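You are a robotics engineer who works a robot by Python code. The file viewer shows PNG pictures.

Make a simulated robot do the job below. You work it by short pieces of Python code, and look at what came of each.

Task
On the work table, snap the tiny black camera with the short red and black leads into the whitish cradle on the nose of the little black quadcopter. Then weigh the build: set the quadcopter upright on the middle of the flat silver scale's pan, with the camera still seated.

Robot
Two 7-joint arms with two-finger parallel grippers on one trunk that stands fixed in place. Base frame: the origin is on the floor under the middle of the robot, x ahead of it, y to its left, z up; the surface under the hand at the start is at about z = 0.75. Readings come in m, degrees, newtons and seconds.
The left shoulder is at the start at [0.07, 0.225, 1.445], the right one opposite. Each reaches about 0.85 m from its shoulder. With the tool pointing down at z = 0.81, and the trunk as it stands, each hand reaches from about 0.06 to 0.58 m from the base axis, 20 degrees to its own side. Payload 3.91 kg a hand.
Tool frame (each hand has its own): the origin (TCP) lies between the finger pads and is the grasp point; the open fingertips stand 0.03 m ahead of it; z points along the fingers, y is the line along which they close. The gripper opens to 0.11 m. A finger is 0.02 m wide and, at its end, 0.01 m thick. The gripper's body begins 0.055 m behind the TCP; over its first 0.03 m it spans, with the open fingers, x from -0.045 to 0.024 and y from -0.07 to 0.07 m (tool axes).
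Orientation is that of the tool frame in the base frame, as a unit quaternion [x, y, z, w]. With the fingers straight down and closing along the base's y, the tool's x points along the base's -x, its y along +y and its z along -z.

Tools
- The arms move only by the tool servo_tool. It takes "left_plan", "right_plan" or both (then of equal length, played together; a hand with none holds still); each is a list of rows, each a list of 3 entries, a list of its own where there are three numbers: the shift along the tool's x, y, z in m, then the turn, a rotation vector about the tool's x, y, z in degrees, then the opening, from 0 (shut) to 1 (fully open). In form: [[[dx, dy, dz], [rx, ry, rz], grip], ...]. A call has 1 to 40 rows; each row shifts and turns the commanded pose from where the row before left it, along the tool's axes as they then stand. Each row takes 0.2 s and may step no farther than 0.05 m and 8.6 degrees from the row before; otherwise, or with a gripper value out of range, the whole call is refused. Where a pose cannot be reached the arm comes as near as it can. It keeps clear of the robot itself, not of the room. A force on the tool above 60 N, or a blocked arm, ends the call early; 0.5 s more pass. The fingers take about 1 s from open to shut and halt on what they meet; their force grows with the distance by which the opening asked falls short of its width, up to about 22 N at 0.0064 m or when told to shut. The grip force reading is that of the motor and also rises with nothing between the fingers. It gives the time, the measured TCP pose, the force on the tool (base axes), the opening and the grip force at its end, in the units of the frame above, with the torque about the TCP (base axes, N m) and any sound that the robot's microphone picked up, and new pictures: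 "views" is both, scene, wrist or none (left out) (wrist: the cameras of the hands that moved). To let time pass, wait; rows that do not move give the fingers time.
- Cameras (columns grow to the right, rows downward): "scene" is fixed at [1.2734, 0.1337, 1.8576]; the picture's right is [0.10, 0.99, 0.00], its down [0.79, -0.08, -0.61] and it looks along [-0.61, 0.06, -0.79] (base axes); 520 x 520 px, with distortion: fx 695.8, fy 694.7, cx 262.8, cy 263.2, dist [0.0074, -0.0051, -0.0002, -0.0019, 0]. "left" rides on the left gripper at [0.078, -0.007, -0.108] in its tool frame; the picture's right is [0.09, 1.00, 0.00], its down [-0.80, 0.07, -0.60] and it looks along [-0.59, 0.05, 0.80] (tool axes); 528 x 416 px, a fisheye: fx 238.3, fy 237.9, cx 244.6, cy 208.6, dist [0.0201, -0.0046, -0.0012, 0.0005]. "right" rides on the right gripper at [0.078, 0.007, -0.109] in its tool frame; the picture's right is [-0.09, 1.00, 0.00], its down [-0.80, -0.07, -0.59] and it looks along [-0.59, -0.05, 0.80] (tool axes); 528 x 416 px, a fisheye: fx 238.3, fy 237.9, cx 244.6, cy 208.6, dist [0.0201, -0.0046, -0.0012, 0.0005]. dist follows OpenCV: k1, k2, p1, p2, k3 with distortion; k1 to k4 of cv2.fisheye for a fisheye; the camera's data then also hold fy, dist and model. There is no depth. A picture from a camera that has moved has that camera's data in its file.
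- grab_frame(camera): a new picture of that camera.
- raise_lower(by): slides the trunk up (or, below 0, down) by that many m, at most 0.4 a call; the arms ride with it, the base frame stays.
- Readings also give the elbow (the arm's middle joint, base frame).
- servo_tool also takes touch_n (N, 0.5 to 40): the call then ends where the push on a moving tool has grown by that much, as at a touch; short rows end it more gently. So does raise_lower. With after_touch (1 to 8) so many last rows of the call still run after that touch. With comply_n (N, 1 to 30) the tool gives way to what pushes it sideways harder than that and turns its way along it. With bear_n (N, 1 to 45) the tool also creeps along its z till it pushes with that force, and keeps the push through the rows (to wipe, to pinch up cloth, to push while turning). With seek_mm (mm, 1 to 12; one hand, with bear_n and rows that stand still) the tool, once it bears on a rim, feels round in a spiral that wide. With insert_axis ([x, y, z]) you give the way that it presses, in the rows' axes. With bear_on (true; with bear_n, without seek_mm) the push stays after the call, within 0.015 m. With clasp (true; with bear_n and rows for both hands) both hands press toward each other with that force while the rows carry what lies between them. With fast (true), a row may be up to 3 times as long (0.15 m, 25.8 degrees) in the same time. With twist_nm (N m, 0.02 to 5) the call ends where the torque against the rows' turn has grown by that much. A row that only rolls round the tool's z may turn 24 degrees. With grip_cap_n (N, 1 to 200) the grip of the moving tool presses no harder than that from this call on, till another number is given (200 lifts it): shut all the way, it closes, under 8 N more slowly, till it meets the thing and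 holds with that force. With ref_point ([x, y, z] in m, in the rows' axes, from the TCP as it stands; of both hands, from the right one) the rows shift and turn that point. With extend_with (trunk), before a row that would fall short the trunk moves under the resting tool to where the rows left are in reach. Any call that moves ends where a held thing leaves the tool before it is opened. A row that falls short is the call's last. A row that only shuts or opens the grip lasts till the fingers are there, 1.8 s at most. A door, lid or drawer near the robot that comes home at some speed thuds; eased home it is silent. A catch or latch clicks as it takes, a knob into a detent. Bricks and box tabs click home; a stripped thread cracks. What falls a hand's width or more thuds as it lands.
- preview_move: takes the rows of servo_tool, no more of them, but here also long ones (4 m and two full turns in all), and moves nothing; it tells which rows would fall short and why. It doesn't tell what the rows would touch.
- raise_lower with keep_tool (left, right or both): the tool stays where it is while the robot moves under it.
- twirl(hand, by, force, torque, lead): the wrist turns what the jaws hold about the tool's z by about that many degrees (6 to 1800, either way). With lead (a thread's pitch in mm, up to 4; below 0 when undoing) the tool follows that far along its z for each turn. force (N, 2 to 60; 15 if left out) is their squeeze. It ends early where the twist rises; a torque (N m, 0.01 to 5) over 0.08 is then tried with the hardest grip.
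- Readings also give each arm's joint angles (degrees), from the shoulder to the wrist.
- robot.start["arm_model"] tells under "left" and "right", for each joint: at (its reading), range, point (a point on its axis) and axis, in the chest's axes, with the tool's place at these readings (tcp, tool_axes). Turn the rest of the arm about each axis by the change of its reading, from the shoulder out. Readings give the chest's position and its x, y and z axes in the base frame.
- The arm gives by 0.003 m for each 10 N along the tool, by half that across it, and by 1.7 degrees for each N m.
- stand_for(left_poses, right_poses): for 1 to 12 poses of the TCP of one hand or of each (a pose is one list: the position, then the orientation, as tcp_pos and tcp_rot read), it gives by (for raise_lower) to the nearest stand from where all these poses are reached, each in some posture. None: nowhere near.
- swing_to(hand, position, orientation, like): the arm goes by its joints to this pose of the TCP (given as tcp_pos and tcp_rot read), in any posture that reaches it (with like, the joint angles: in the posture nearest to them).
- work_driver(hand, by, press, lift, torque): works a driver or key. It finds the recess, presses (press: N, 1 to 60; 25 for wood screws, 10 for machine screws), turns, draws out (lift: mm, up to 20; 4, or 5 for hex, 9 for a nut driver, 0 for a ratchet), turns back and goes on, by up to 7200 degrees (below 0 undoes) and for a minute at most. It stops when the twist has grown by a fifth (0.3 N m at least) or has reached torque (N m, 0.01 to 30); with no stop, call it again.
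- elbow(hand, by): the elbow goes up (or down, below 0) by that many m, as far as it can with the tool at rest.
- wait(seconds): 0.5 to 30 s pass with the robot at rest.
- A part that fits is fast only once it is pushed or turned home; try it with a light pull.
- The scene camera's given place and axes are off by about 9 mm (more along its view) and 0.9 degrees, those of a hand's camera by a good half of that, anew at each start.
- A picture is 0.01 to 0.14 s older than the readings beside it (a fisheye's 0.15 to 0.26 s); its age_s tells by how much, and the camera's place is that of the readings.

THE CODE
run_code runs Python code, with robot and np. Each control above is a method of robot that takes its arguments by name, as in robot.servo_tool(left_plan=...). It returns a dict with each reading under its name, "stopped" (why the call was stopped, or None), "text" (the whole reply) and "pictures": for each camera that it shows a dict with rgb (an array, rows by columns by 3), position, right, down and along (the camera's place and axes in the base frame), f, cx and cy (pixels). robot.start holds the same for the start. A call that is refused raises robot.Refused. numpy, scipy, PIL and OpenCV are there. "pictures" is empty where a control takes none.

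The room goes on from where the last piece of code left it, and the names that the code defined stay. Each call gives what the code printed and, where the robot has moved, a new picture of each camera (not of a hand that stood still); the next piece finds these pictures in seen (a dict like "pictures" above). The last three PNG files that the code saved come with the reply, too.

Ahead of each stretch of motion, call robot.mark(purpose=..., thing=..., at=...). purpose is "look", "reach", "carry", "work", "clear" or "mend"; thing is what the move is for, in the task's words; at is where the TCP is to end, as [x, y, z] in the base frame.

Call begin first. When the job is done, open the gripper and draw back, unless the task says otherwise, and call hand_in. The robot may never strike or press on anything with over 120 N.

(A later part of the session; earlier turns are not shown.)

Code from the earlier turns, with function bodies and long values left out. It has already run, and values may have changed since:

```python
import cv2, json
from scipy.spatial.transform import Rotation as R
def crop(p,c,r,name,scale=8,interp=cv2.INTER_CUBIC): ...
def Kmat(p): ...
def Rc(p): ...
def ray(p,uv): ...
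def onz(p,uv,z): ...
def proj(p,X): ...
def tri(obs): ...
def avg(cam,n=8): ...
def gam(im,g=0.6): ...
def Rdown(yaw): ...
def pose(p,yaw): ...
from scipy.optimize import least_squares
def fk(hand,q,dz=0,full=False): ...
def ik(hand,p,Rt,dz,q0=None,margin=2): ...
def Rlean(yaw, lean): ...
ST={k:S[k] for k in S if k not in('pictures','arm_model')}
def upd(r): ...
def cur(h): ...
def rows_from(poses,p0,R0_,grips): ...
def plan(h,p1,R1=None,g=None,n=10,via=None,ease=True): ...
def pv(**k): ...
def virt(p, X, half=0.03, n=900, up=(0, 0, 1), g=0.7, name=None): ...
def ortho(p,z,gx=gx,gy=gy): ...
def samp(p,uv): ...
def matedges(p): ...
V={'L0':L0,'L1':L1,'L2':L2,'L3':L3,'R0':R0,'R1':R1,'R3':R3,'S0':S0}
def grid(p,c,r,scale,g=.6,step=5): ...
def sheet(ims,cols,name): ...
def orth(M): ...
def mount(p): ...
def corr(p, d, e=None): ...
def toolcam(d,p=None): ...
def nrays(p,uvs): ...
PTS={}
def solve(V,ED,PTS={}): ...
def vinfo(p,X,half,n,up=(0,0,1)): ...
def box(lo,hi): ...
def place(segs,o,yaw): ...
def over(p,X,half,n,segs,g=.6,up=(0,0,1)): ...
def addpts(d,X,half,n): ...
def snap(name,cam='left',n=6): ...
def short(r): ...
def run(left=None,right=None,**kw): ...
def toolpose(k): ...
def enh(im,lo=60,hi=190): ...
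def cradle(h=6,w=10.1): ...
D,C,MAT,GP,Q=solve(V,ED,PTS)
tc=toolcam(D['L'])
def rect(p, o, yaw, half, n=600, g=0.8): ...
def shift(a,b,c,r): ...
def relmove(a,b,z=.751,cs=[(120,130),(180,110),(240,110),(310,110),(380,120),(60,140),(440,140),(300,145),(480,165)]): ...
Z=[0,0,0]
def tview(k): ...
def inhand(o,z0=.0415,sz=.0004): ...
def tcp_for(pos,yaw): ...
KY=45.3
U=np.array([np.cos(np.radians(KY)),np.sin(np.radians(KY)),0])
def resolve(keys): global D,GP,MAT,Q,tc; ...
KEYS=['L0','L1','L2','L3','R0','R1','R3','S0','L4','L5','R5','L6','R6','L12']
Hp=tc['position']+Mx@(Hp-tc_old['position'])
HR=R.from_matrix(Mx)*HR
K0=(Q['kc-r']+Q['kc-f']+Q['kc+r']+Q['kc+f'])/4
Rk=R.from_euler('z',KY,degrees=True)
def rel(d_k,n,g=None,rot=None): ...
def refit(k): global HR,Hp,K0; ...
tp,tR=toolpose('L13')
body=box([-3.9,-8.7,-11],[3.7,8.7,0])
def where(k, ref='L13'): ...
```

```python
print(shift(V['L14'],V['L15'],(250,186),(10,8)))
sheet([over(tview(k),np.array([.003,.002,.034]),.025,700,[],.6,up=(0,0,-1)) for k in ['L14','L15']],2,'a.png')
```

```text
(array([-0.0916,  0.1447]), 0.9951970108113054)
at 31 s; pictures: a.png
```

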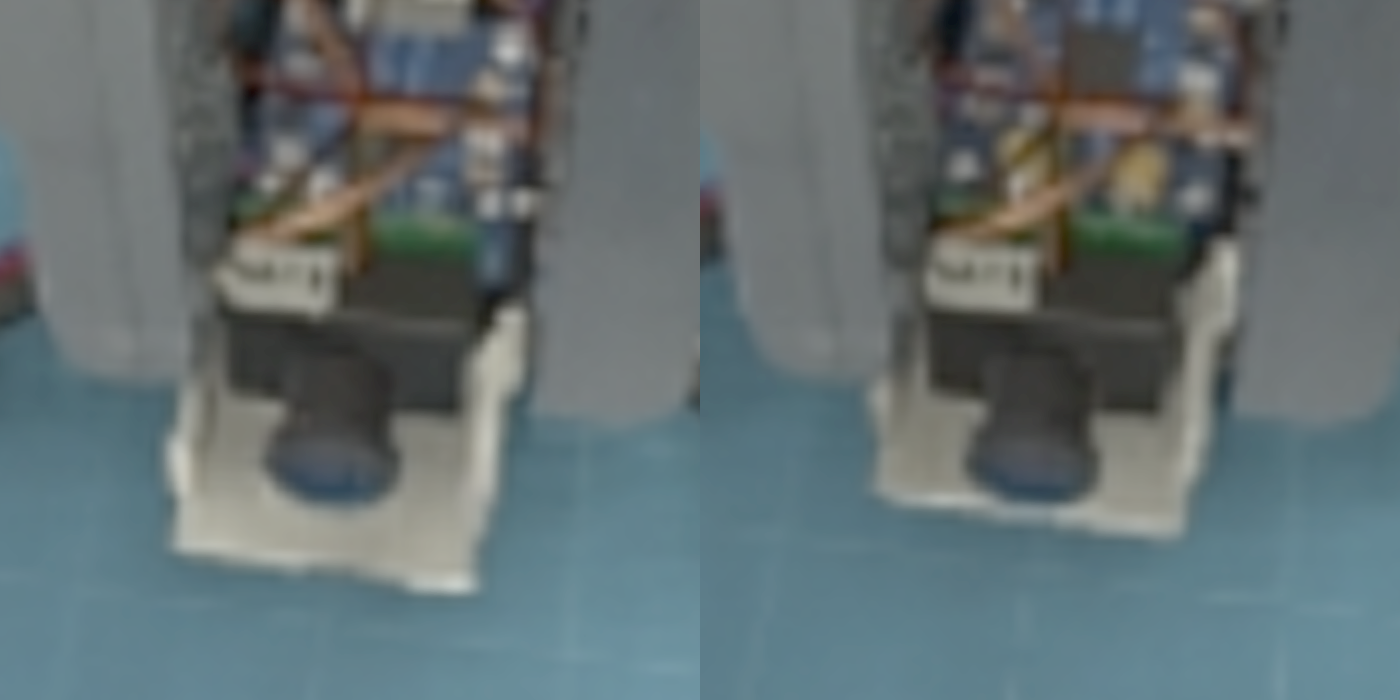

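```python
robot.mark(purpose='work',thing='tiny black camera',at=[.489,.191,.8065])
r=run(rel([0,0,-1.6],4),views='none',touch_n=3.5);snap('L16')
up=(.8079+.0035-cur('left')[0][2])*1000;up=float(np.clip(up,3.5,5));print(up)
robot.mark(purpose='work',thing='tiny black camera',at=[.489,.191,.8115])
r=run(rel([0,0,up],4),views='none',touch_n=6);snap('L17')
sheet([over(tview(k),np.array([.003,.002,.034]),.025,500,[],.6,up=(0,0,-1)) for k in ['L15','L16','L17']]+[over(tview(k),np.array([.003,.002,.034]),.06,500,[],.6,up=(0,0,-1)) for k in ['L15','L16','L17']],3,'a.png')
for k in ['L16','L17']:
    try:
        print(k,'cam',shift(V['L15'],V[k],(250,186),(10,8)),'cradle',shift(V['L15'],V[k],(233,166),(6,5)),shift(V['L15'],V[k],(264,169),(6,5)),'mat',shift(V['L15'],V[k],(435,180),(25,25)))
    except Exception as e: print(k,'track failed')
```

```text
time: 31.9
left_tcp_pos: [0.4883, 0.1911, 0.8073]
left_tcp_rot: [-0.398, 0.918, -0.011, 0.003]
left_contact_force: [0.4, 0.7, -0.7]
left_wrist_torque: [-0.02, 0.03, -0.02]
left_finger_gap: 0.0216
left_grip_force: 5.6
left_joint angles: [11.2, 4.3, -1.4, 74.2, -44.7, -82.2, 91.9]
left_elbow: [0.1485, 0.247, 1.0495]
left joints allow a turn about the tool's z of: [360.0, -170.0]
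trunk travel left (down, up): [-0.835, 0.105]
chest position: [0.0053, -0.0012, 1.3408]
stopped in row 4 (left hand): the force on the tool changed by as much as was asked; the commanded pose now lies on the row's line, as far along as the tool got
4.0999999999998815
time: 33.2
left_tcp_pos: [0.4882, 0.1902, 0.8128]
left_tcp_rot: [-0.398, 0.918, -0.011, 0.003]
left_contact_force: [-0.1, -0.4, -0.4]
left_wrist_torque: [-0.02, 0.0, 0.04]
left_finger_gap: 0.0216
left_grip_force: 6.2
left_joint angles: [11.0, 3.8, -0.7, 75.2, -45.1, -83.1, 91.8]
left_elbow: [0.1456, 0.2435, 1.0466]
left joints allow a turn about the tool's z of: [360.0, -170.0]
trunk travel left (down, up): [-0.835, 0.105]
chest position: [0.0053, -0.0011, 1.3408]
L16 cam (array([-0.1398,  0.2309]), 0.9922732794012095) cradle (array([ 0.0645, -1.3495]), 0.9951542181881661) (array([ 0.3735, -0.9653]), 0.9796769160964557) mat (array([-0.5185,  0.0929]), 0.9898299487544343)
L17 cam (array([-0.1441,  0.2286]), 0.991905160697263) cradle (array([ 0.1738, -1.4523]), 0.9925049315668032) (array([ 0.4591, -1.2799]), 0.9760859293637266) mat (array([-2.7116, -1.0876]), 0.9819384562531155)
at 33 s; pictures: scene, left, a.png
```

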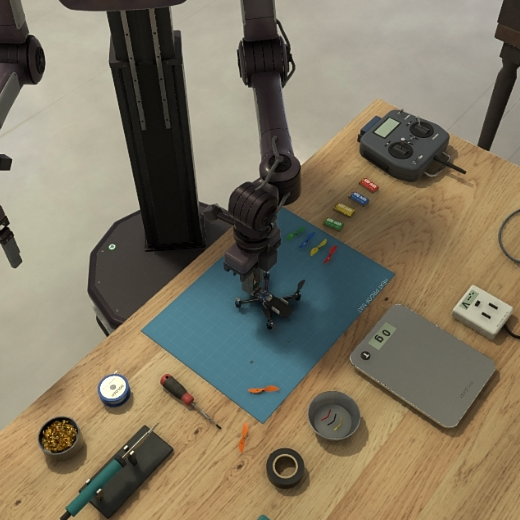

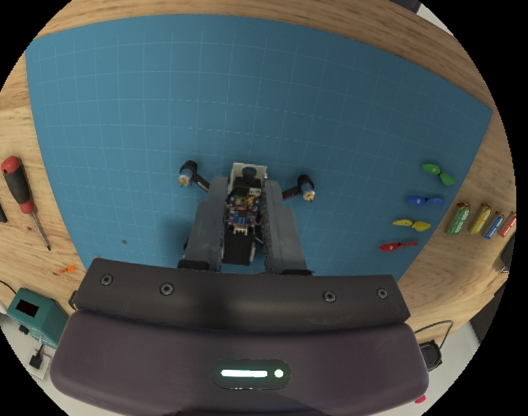

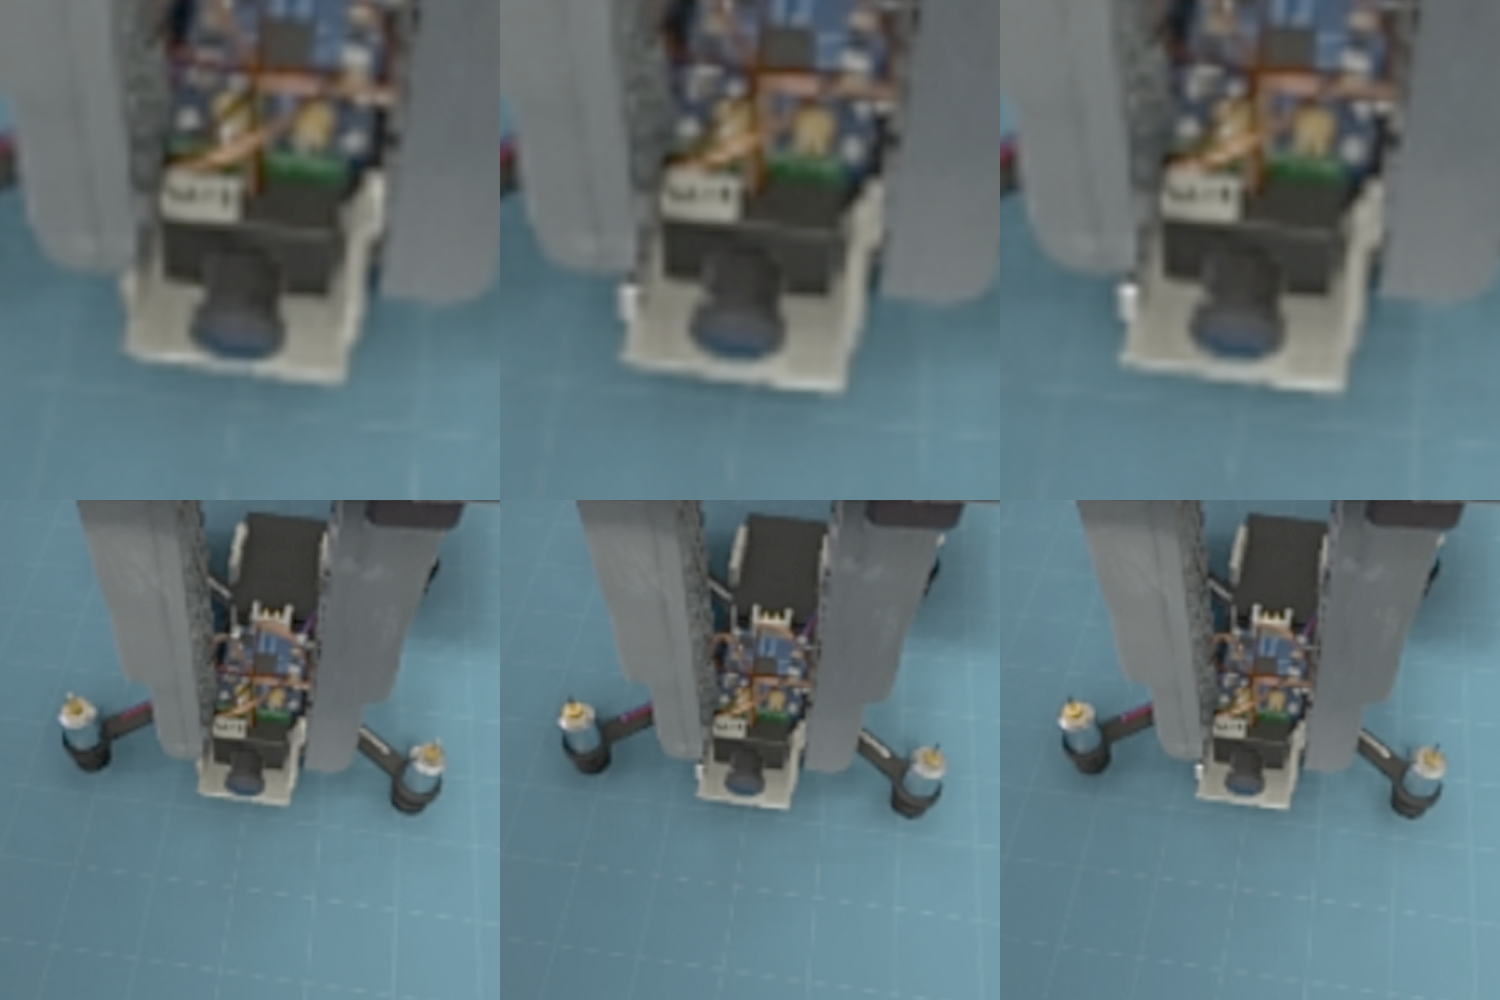

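```python
def rgrid(p,uv0,z,half=.07,n=700,g=.6):
    o=K0+Rk.apply([uv0[0]/1000,uv0[1]/1000,0]);o[2]=z;im=rect(p,o,KY,half,n,g).copy();s=(n-1)/(2000*half)
    for a in range(-200,201,10):
        y=int(round((n-1)/2-(a-uv0[0])*s));x=int(round((n-1)/2-(a-uv0[1])*s))
        cv2.putText(im,str(a),(0,y+4),0,.4,(255,255,0),1);cv2.putText(im,str(a),(x-10,12),0,.4,(255,255,0),1)
        for b in range(-200,201,10): cv2.circle(im,(int(round((n-1)/2-(b-uv0[1])*s)),y),1,(255,255,0),-1)
    return im
sheet([rgrid(C[k],(50,0),.764) for k in ['R0','S0','L3','L1']],2,'a.png')
Xd=K0+Rk.apply([.048,0,-.006])
sheet([over(C[k],Xd,.06,700,[],.55) for k in ['L5','L6','L0','L13']],2,'b.png')
```

```text
at 33 s; pictures: a.png, b.png
```

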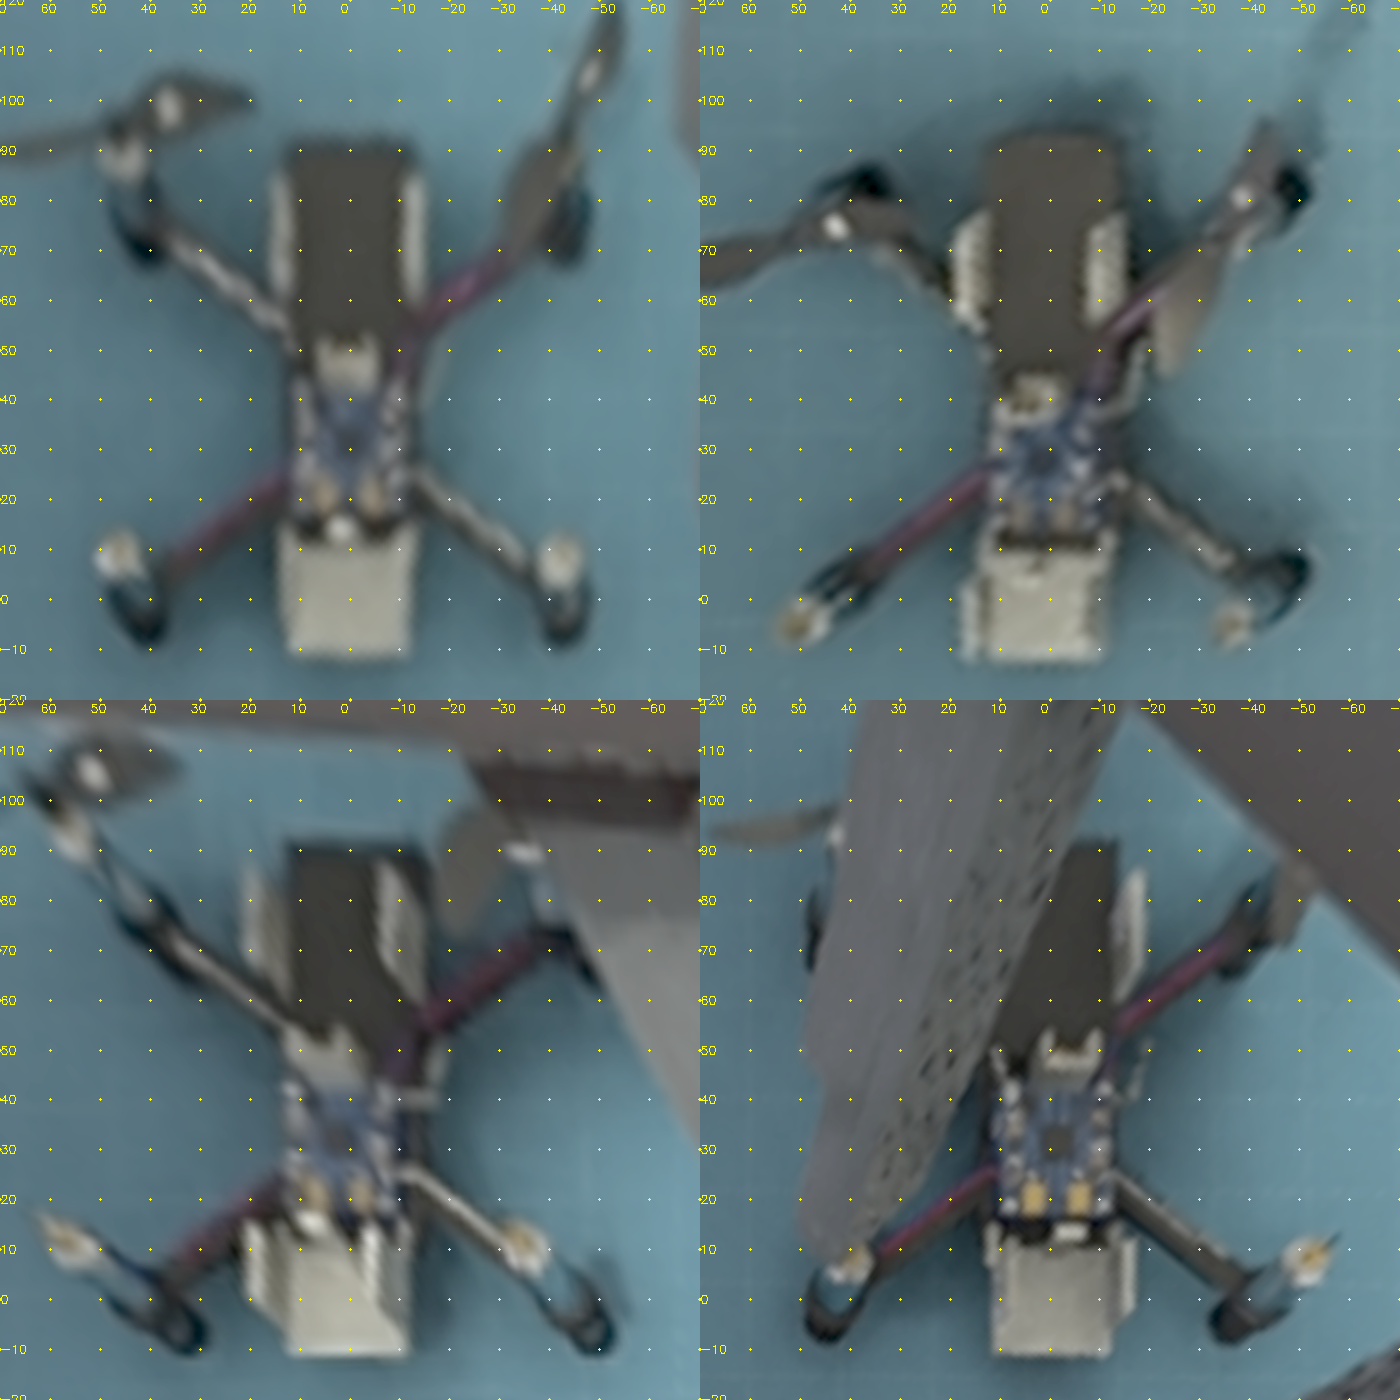

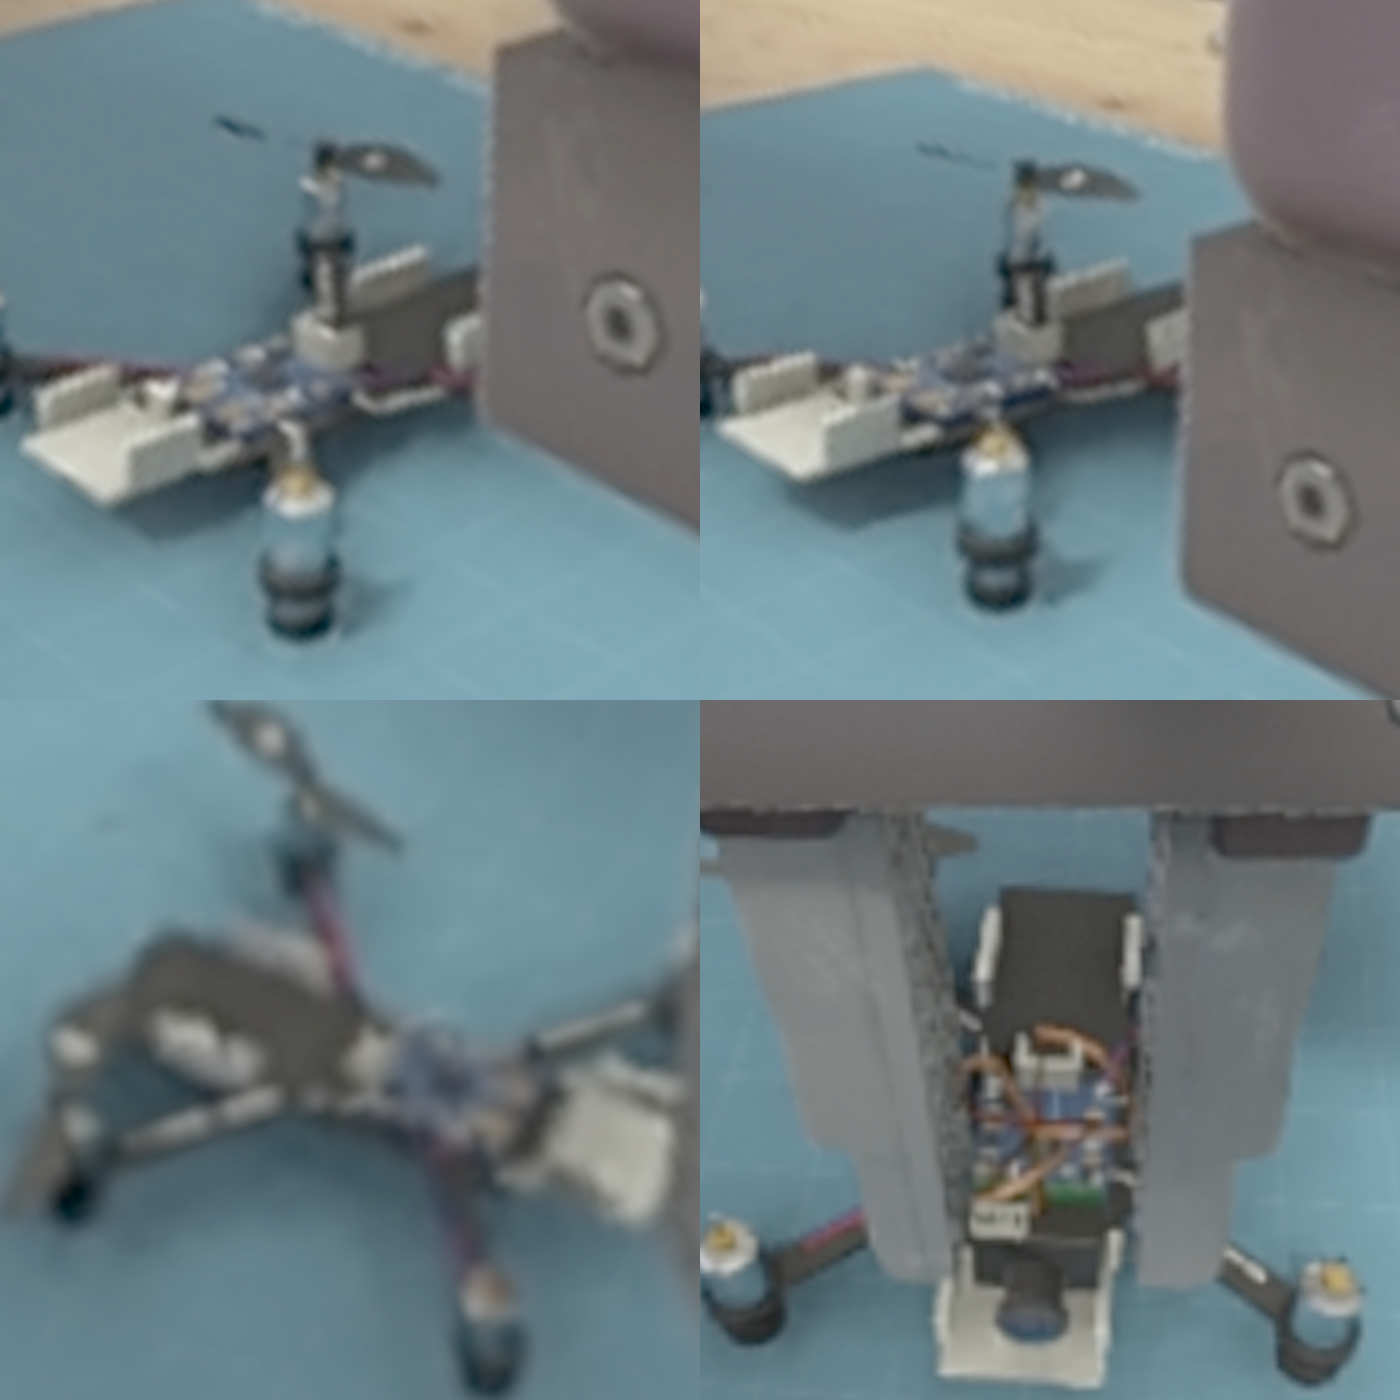

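```python
Xs=np.array([.683,.478,.765])
def sgrid(p,z,n=700,half=.13):
    im=rect(p,np.r_[Xs[:2],z],45,half,n,.8).copy();s=(n-1)/(2000*half)
    for a in range(-120,121,20):
        y=int(round((n-1)/2-a*s));cv2.putText(im,str(a),(0,y+4),0,.4,(255,0,0),1);cv2.putText(im,str(a),(y-10,12),0,.4,(255,0,0),1)
        for b in range(-120,121,20): cv2.circle(im,(int(round((n-1)/2-b*s)),y),1,(255,255,0),-1)
    return im
print(tri([(C['S0'],(338+165/6-.42,280+453/6-.42)),(C['R0'],(397+252/9-.44,160+462/9-.44)),(C['L0'],(253.3,269.3))]))
sheet([sgrid(C[k],.768) for k in ['S0','R0','L0','L1']],2,'a.png')
```

```text
(array([0.6558, 0.3819, 0.7693]), [array([0.5, 0. ]), array([ 0.1, -0.2]), array([-0.5,  0.1])])
at 33 s; pictures: a.png
```

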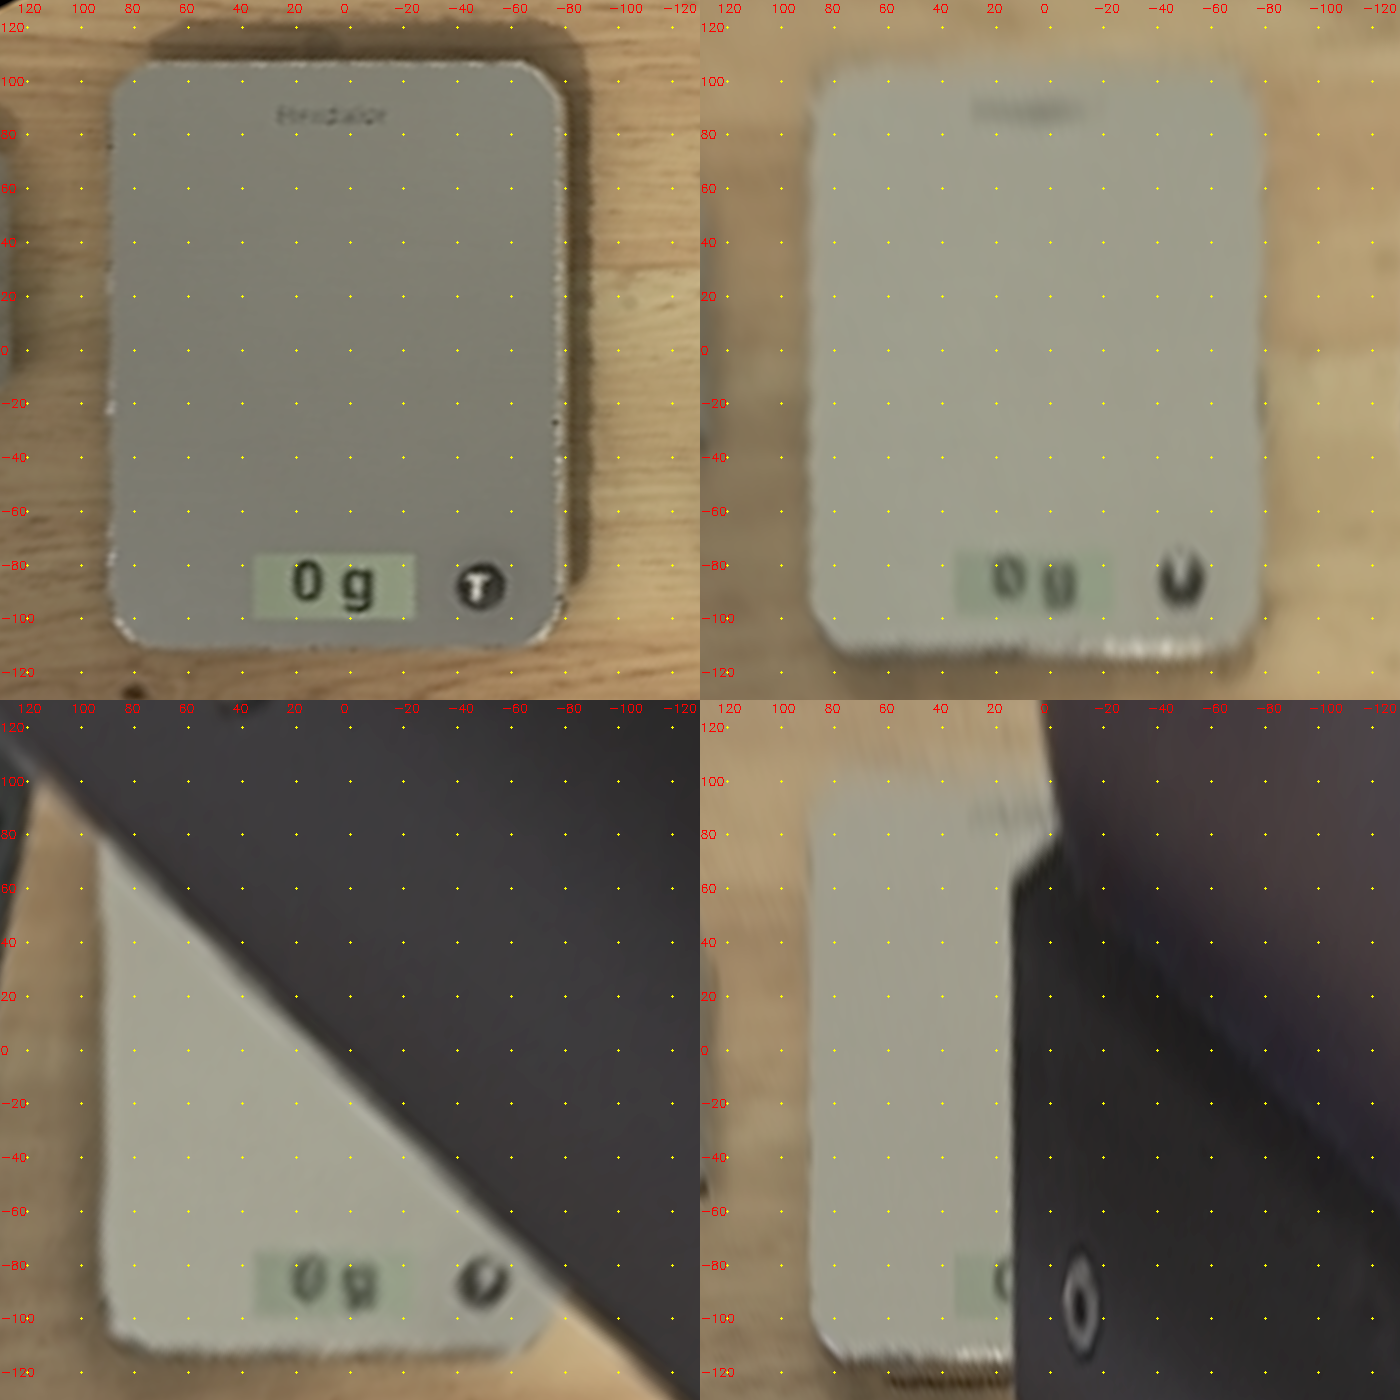

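```python
q=ST['left_joint angles']
for lean in (18,22,25):
    Rg=Rlean(45,lean);zt=Rg.apply([0,0,.031])
    print(lean,'grip',ik('left',np.r_[(K0+U*.039)[:2],.758]-zt,Rg,-.105,q))
    for dz in(-.19,-.21,-.23,-.25):print('   ',dz,ik('left',np.array([.681,.484,.775])-zt,Rg,dz,q))
robot.mark(purpose='clear',thing='tiny black camera',at=[.4885,.191,.8075])
r=run(rel([0,0,-4.3],4),views='none',touch_n=2.5)
r=run([[Z,Z,.30],[Z,Z,.43]],views='none');snap('L18')
sheet([over(C['L18'],K0,.025,700,[],.6),rgrid(C['L18'],(40,0),.764)],2,'a.png')
```

```text
18 grip (array([ 15.,  20., -31.,  74., -22., -71.,  96.]), 0.0)
    -0.19 (array([ 58.,  20.,  -5.,  12., -10., -55.,  41.]), 0.0)
    -0.21 (array([ 54.,  23.,  -8.,  22., -20., -60.,  52.]), 0.0)
    -0.23 (array([ 51.,  23.,  -3.,  30., -19., -66.,  49.]), 0.0)
    -0.25 (array([ 50.,  24.,  -2.,  35., -22., -69.,  52.]), 0.0)
22 grip (array([ 16.,  23., -38.,  76., -17., -70.,  97.]), 0.0)
    -0.19 (array([ 49.,  22.,  -8.,  26., -14., -57.,  49.]), 0.0)
    -0.21 (array([ 48.,  25., -10.,  32., -21., -60.,  57.]), 0.0)
    -0.23 (array([ 48.,  26., -11.,  35., -27., -62.,  63.]), 0.0)
    -0.25 (array([ 46.,  25.,  -5.,  41., -25., -67.,  58.]), 0.0)
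25 grip (array([ 17.,  24., -44.,  76., -13., -70.,  99.]), 0.0)
    -0.19 (array([ 47.,  25., -16.,  31., -20., -54.,  61.]), 0.0)
    -0.21 (array([ 43.,  23.,  -7.,  39., -14., -61.,  51.]), 0.0)
    -0.23 (array([ 43.,  25.,  -8.,  42., -20., -63.,  57.]), 0.0)
    -0.25 (array([ 43.,  27.,  -8.,  45., -25., -66.,  62.]), 0.0)
time: 34.2
left_tcp_pos: [0.4906, 0.1924, 0.8069]
left_tcp_rot: [-0.398, 0.918, -0.011, 0.003]
left_contact_force: [-0.2, -0.7, 1.4]
left_wrist_torque: [-0.07, 0.03, 0.01]
left_finger_gap: 0.0214
left_grip_force: 5.5
left_joint angles: [11.2, 4.3, -1.5, 74.2, -44.5, -82.1, 91.7]
left_elbow: [0.1453, 0.2473, 1.0496]
left joints allow a turn about the tool's z of: [360.0, -170.0]
trunk travel left (down, up): [-0.835, 0.105]
chest position: [0.0053, -0.0012, 1.3409]
time: 35.4
left_tcp_pos: [0.4894, 0.1909, 0.8064]
left_tcp_rot: [-0.398, 0.917, -0.011, 0.002]
left_contact_force: [-0.3, 0.4, 0.3]
left_mean force: [-0.16, 0.08, 0.69]
left_wrist_torque: [-0.02, -0.02, -0.01]
left_finger_gap: 0.0476
left_grip_force: 0.0
left_joint angles: [11.2, 4.3, -1.4, 74.1, -44.5, -82.2, 91.7]
left_elbow: [0.1453, 0.2473, 1.0496]
left joints allow a turn about the tool's z of: [360.0, -170.0]
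trunk travel left (down, up): [-0.835, 0.105]
chest position: [0.0052, -0.0012, 1.3408]
at 35 s; pictures: scene, left, a.png
```

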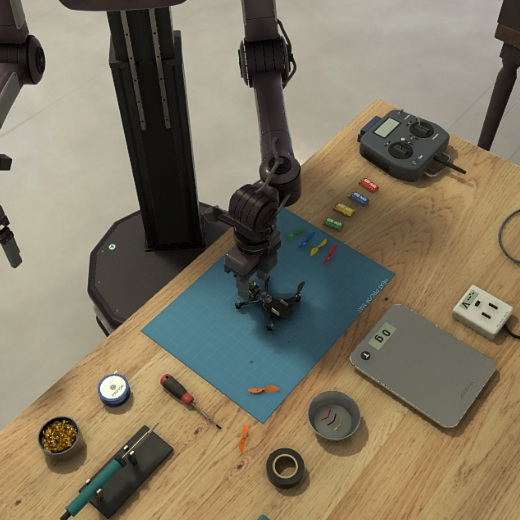

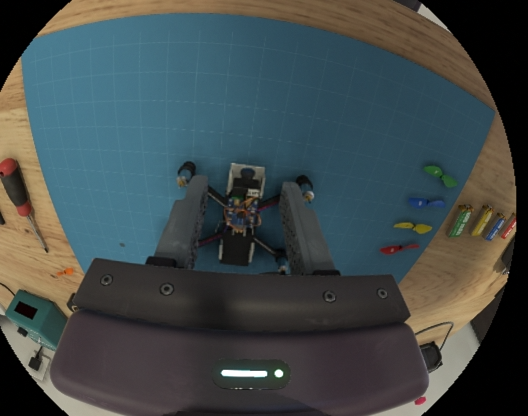

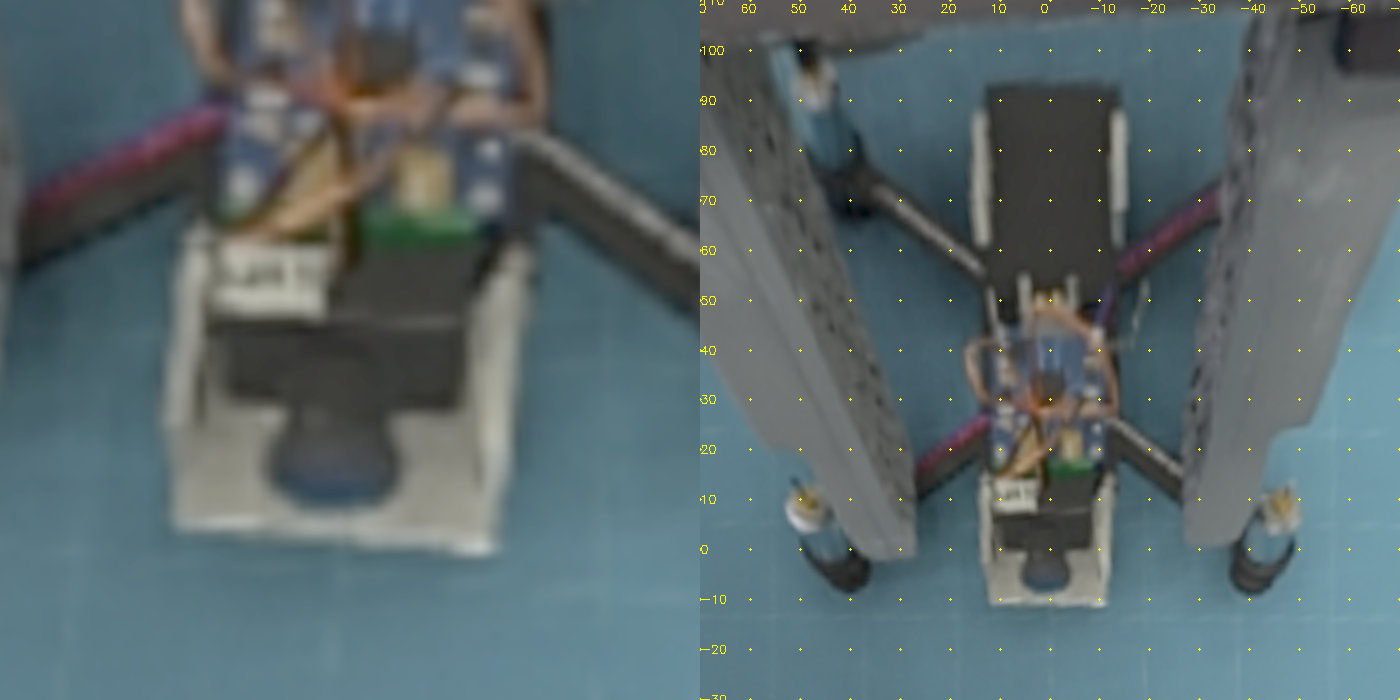

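```python
Rg=Rlean(45,21);zt=Rg.apply([0,0,.031])
def tipat(u,v,z): return np.r_[(K0+Rk.apply([u/1000,v/1000,0]))[:2],z]-zt
pg=tipat(37,0,.765)
lp=plan('left',pg,Rg,.39,9,via=[tipat(22,0,.784),tipat(32,0,.779)])
for row in lp: row[2]=.39
t=pv(left_plan=lp);print(t)
p,Rr=cur('left')
for row in lp:
    p=p+Rr.apply(row[0]);Rr=Rr*R.from_rotvec(row[1],degrees=True)
    print([np.round(Rk.inv().apply(p+Rr.apply([x,0,.032])-np.r_[K0[:2],.75])*1000,1) for x in(.008,-.008)])
if 'every row' in t:
    robot.mark(purpose='reach',thing='little black quadcopter',at=tipat(39,0,.759).tolist())
    r=run(lp,views='none');snap('L19')
    sheet([over(C['L19'],K0+U*.035,.05,700,[],.6),rgrid(C['L19'],(40,0),.764)],2,'a.png')
```

```text
every row is in reach
[array([-4.6, -2. , 25.5]), array([11.3, -1.5, 25.8])]
[array([-0.3, -1.5, 26.4]), array([15.7, -1.1, 27.3])]
[array([ 4.9, -1.1, 26.6]), array([20.8, -0.8, 28.3])]
[array([10.4, -0.7, 25.8]), array([26.2, -0.5, 28.3])]
[array([15.7, -0.4, 23.9]), array([31.4, -0.3, 27.1])]
[array([20.6, -0.2, 21. ]), array([36.1, -0.1, 25. ])]
[array([24.7, -0.1, 17.5]), array([40. , -0.1, 22.3])]
[array([27.8, -0. , 14. ]), array([42.9, -0.1, 19.3])]
[array([29.9,  0. , 11.2]), array([44.8, -0. , 16.9])]
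time: 38.2
left_tcp_pos: [0.5057, 0.209, 0.796]
left_tcp_rot: [-0.375, 0.909, 0.07, 0.167]
left_contact_force: [0.6, -1.0, -0.6]
left_wrist_torque: [-0.02, -0.01, -0.02]
left_finger_gap: 0.0428
left_grip_force: 0.1
left_joint angles: [14.6, 22.8, -35.5, 78.5, -21.1, -72.1, 99.1]
left_elbow: [0.1545, 0.3301, 1.0735]
left joints allow a turn about the tool's z of: [360.0, -160.0]
trunk travel left (down, up): [-0.835, 0.105]
chest position: [0.0052, -0.0009, 1.3408]
at 38 s; pictures: scene, left, a.png
```

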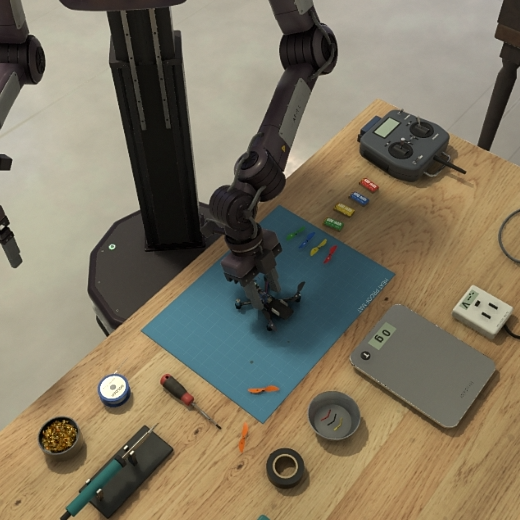

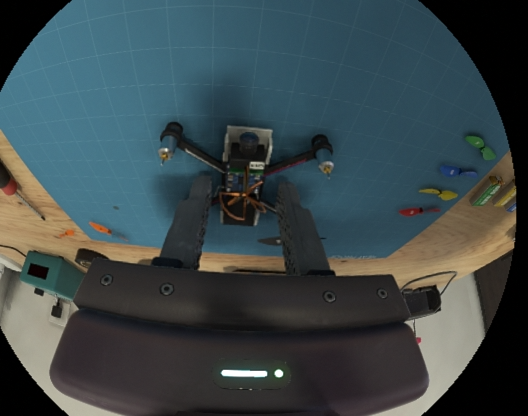

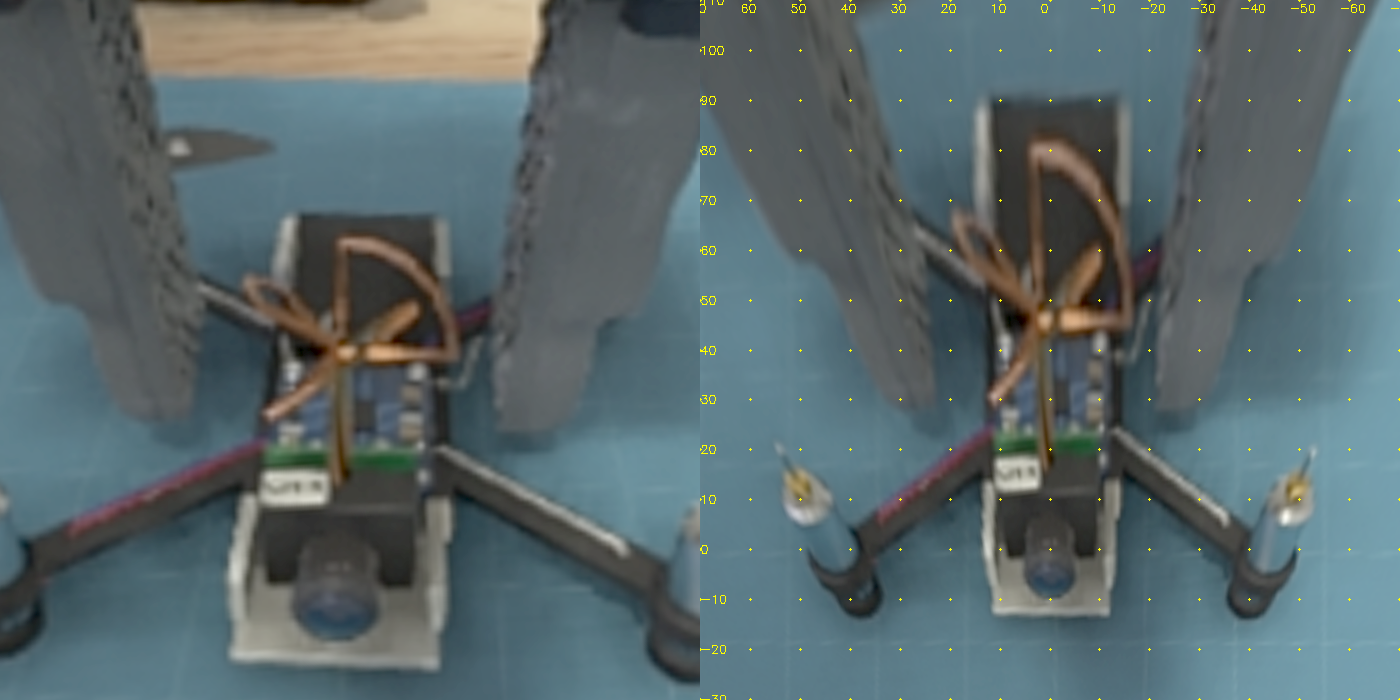

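```python
robot.mark(purpose='reach',thing='little black quadcopter',at=tipat(39,0,.759).tolist())
r=run(rel([2.3,-.5,-6.2],3),views='none',touch_n=3)
if r['stopped'] is None:
    r=run([[Z,Z,0],[Z,Z,0]],views='none',grip_cap_n=7.9)
snap('L20')
sheet([over(C['L20'],K0+U*.035,.05,700,[],.6),rgrid(C['L20'],(40,0),.764)],2,'a.png')
```

```text
time: 39.3
left_tcp_pos: [0.5079, 0.2097, 0.7889]
left_tcp_rot: [-0.375, 0.909, 0.07, 0.167]
left_contact_force: [0.1, -0.6, 0.2]
left_wrist_torque: [0.0, 0.01, 0.02]
left_finger_gap: 0.0428
left_grip_force: 0.0
left_joint angles: [15.3, 22.6, -36.3, 76.7, -20.4, -70.9, 98.8]
left_elbow: [0.1595, 0.3263, 1.0744]
left joints allow a turn about the tool's z of: [360.0, -160.0]
trunk travel left (down, up): [-0.835, 0.105]
chest position: [0.0053, -0.0009, 1.3408]
time: 41.2
left_tcp_pos: [0.5076, 0.2097, 0.7892]
left_tcp_rot: [-0.376, 0.909, 0.068, 0.167]
left_contact_force: [-0.3, -0.5, 0.6]
left_mean force: [0.1, -0.04, 0.15]
left_wrist_torque: [0.04, 0.0, -0.02]
left_finger_gap: 0.0278
left_grip_force: 6.3
left_joint angles: [15.2, 22.7, -36.2, 76.9, -20.3, -70.8, 98.8]
left_elbow: [0.1603, 0.329, 1.0715]
left joints allow a turn about the tool's z of: [360.0, -160.0]
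trunk travel left (down, up): [-0.835, 0.105]
chest position: [0.0053, -0.0009, 1.3408]
at 41 s; pictures: scene, left, a.png
```

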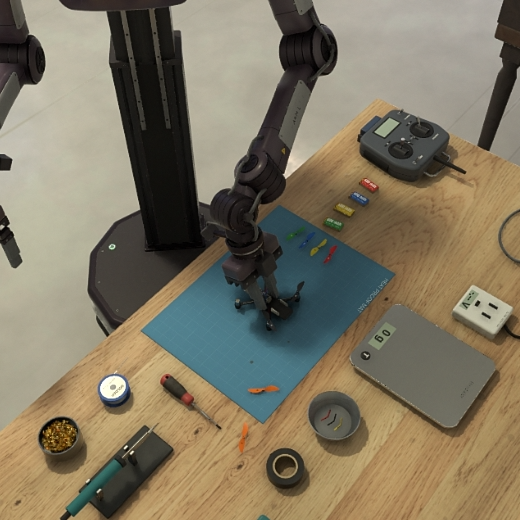

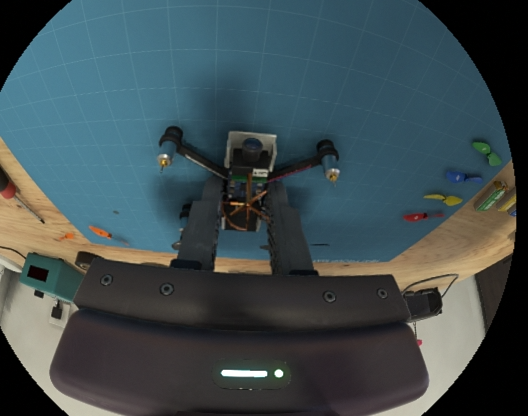

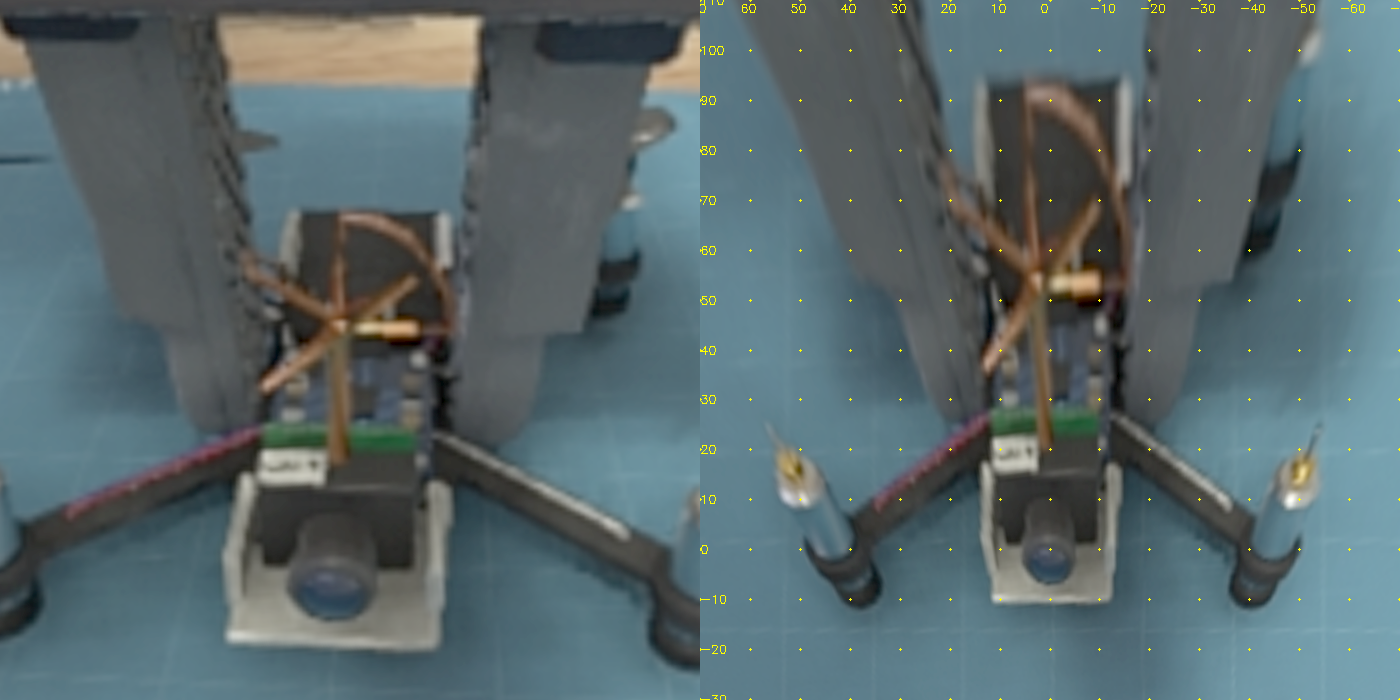

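```python
pgrip,Rgrip=cur('left');tp,tR=toolpose('L20');print(pgrip,tp)
dc=np.r_[(K0+Rk.apply([.039,0,0]))[:2],MAT[2]]   # the quadcopter's middle, at foot level
off=(pgrip+tp)/2-dc;print(off)
goal=np.array([.6805,.4833,.7685])+off;print(goal)
robot.mark(purpose='carry',thing='little black quadcopter',at=goal.tolist())
r=run(plan('left',pgrip+[.002,.003,.03],None,None,4),views='none',grip_cap_n=11);snap('L21')
for c,rr in [((252,160),(22,25)),((168,145),(12,18)),((330,160),(12,18)),((241,215),(15,14))]:
    try:print(shift(V['L20'],V['L21'],c,rr))
    except Exception:print('no track')
for h in (.07,.09,.11,.13):
    print(h,pv(left_plan=plan('left',goal+[0,0,h],None,None,14,via=[[.54,.26,goal[2]+h]])))
```

```text
[0.5076 0.2097 0.7892] [0.509  0.2113 0.7905]
[-0.0073 -0.0089  0.0385]
[0.6732 0.4744 0.807 ]
time: 42.4
left_tcp_pos: [0.509, 0.2135, 0.821]
left_tcp_rot: [-0.376, 0.908, 0.067, 0.171]
left_contact_force: [0.0, -1.5, 0.1]
left_wrist_torque: [-0.01, -0.01, 0.0]
left_finger_gap: 0.0272
left_grip_force: 11.2
left_joint angles: [13.1, 22.8, -31.1, 82.8, -23.3, -75.1, 98.0]
left_elbow: [0.1522, 0.3326, 1.0689]
left joints allow a turn about the tool's z of: [360.0, -170.0]
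trunk travel left (down, up): [-0.835, 0.105]
chest position: [0.0051, -0.0009, 1.3408]
(array([-0.0629,  0.03  ]), 0.9947024851132951)
(array([0.0061, 0.1494]), 0.9868667578547707)
(array([-0.1494,  0.0943]), 0.9710411412467806)
(array([0.0469, 0.0856]), 0.9842127330251795)
0.07 every row is in reach
0.09 every row is in reach
0.11 every row is in reach
0.13 every row is in reach
at 42 s; pictures: scene, left
```

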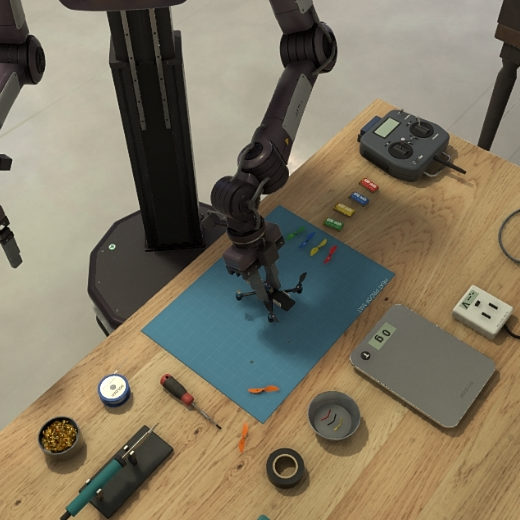

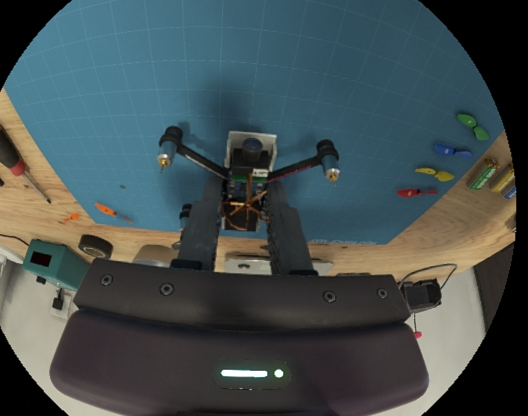

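```python
robot.mark(purpose='carry',thing='little black quadcopter',at=goal.tolist())
r=run(plan('left',goal+[0,0,.09],Rgrip,None,14,via=[[.55,.28,goal[2]+.09]]),views='none')
if r['stopped'] is None:
    r=upd(robot.raise_lower(by=-float(cur('left')[0][2]-goal[2]-.012)));short(r)
snap('L22');snap('S22','scene')
sheet([sgrid(C['L22'],.7685),sgrid(C['S22'],.7685)],2,'a.png')
for c,rr in [((252,160),(20,20)),((241,215),(15,14))]:
    try:print(shift(V['L20'],V['L22'],c,rr))
    except Exception:print('no track')
tp2,tR2=toolpose('L22');print('middle',tp2+tR2.apply(tR.inv().apply(dc-tp)))
```

```text
time: 45.6
left_tcp_pos: [0.6759, 0.4758, 0.8925]
left_tcp_rot: [-0.375, 0.909, 0.07, 0.166]
left_contact_force: [0.0, 0.5, -0.2]
left_wrist_torque: [-0.01, -0.01, -0.04]
left_finger_gap: 0.0272
left_grip_force: 11.0
left_joint angles: [52.4, 25.0, -16.0, 23.5, -25.9, -54.3, 62.8]
left_elbow: [0.2998, 0.3496, 1.187]
left joints allow a turn about the tool's z of: [240.0, -180.0]
trunk travel left (down, up): [-0.835, 0.105]
chest position: [0.0054, 0.0015, 1.3411]
time: 47.0
left_tcp_pos: [0.6763, 0.4757, 0.8199]
left_tcp_rot: [-0.375, 0.909, 0.07, 0.166]
left_contact_force: [-0.5, 1.2, -0.2]
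left_wrist_torque: [-0.01, -0.02, -0.01]
left_finger_gap: 0.0272
left_grip_force: 10.7
left_joint angles: [52.9, 25.1, -16.9, 22.9, -26.8, -53.8, 64.0]
left_elbow: [0.301, 0.3444, 1.1175]
trunk travel left (down, up): [-0.761, 0.179]
chest position: [0.0037, 0.0013, 1.266]
(array([-0.137 ,  0.0929]), 0.9819674915908992)
(array([0.363 , 0.0216]), 0.8406994537591357)
middle [0.6835 0.4841 0.7812]
at 47 s; pictures: scene, right, left, a.png
```

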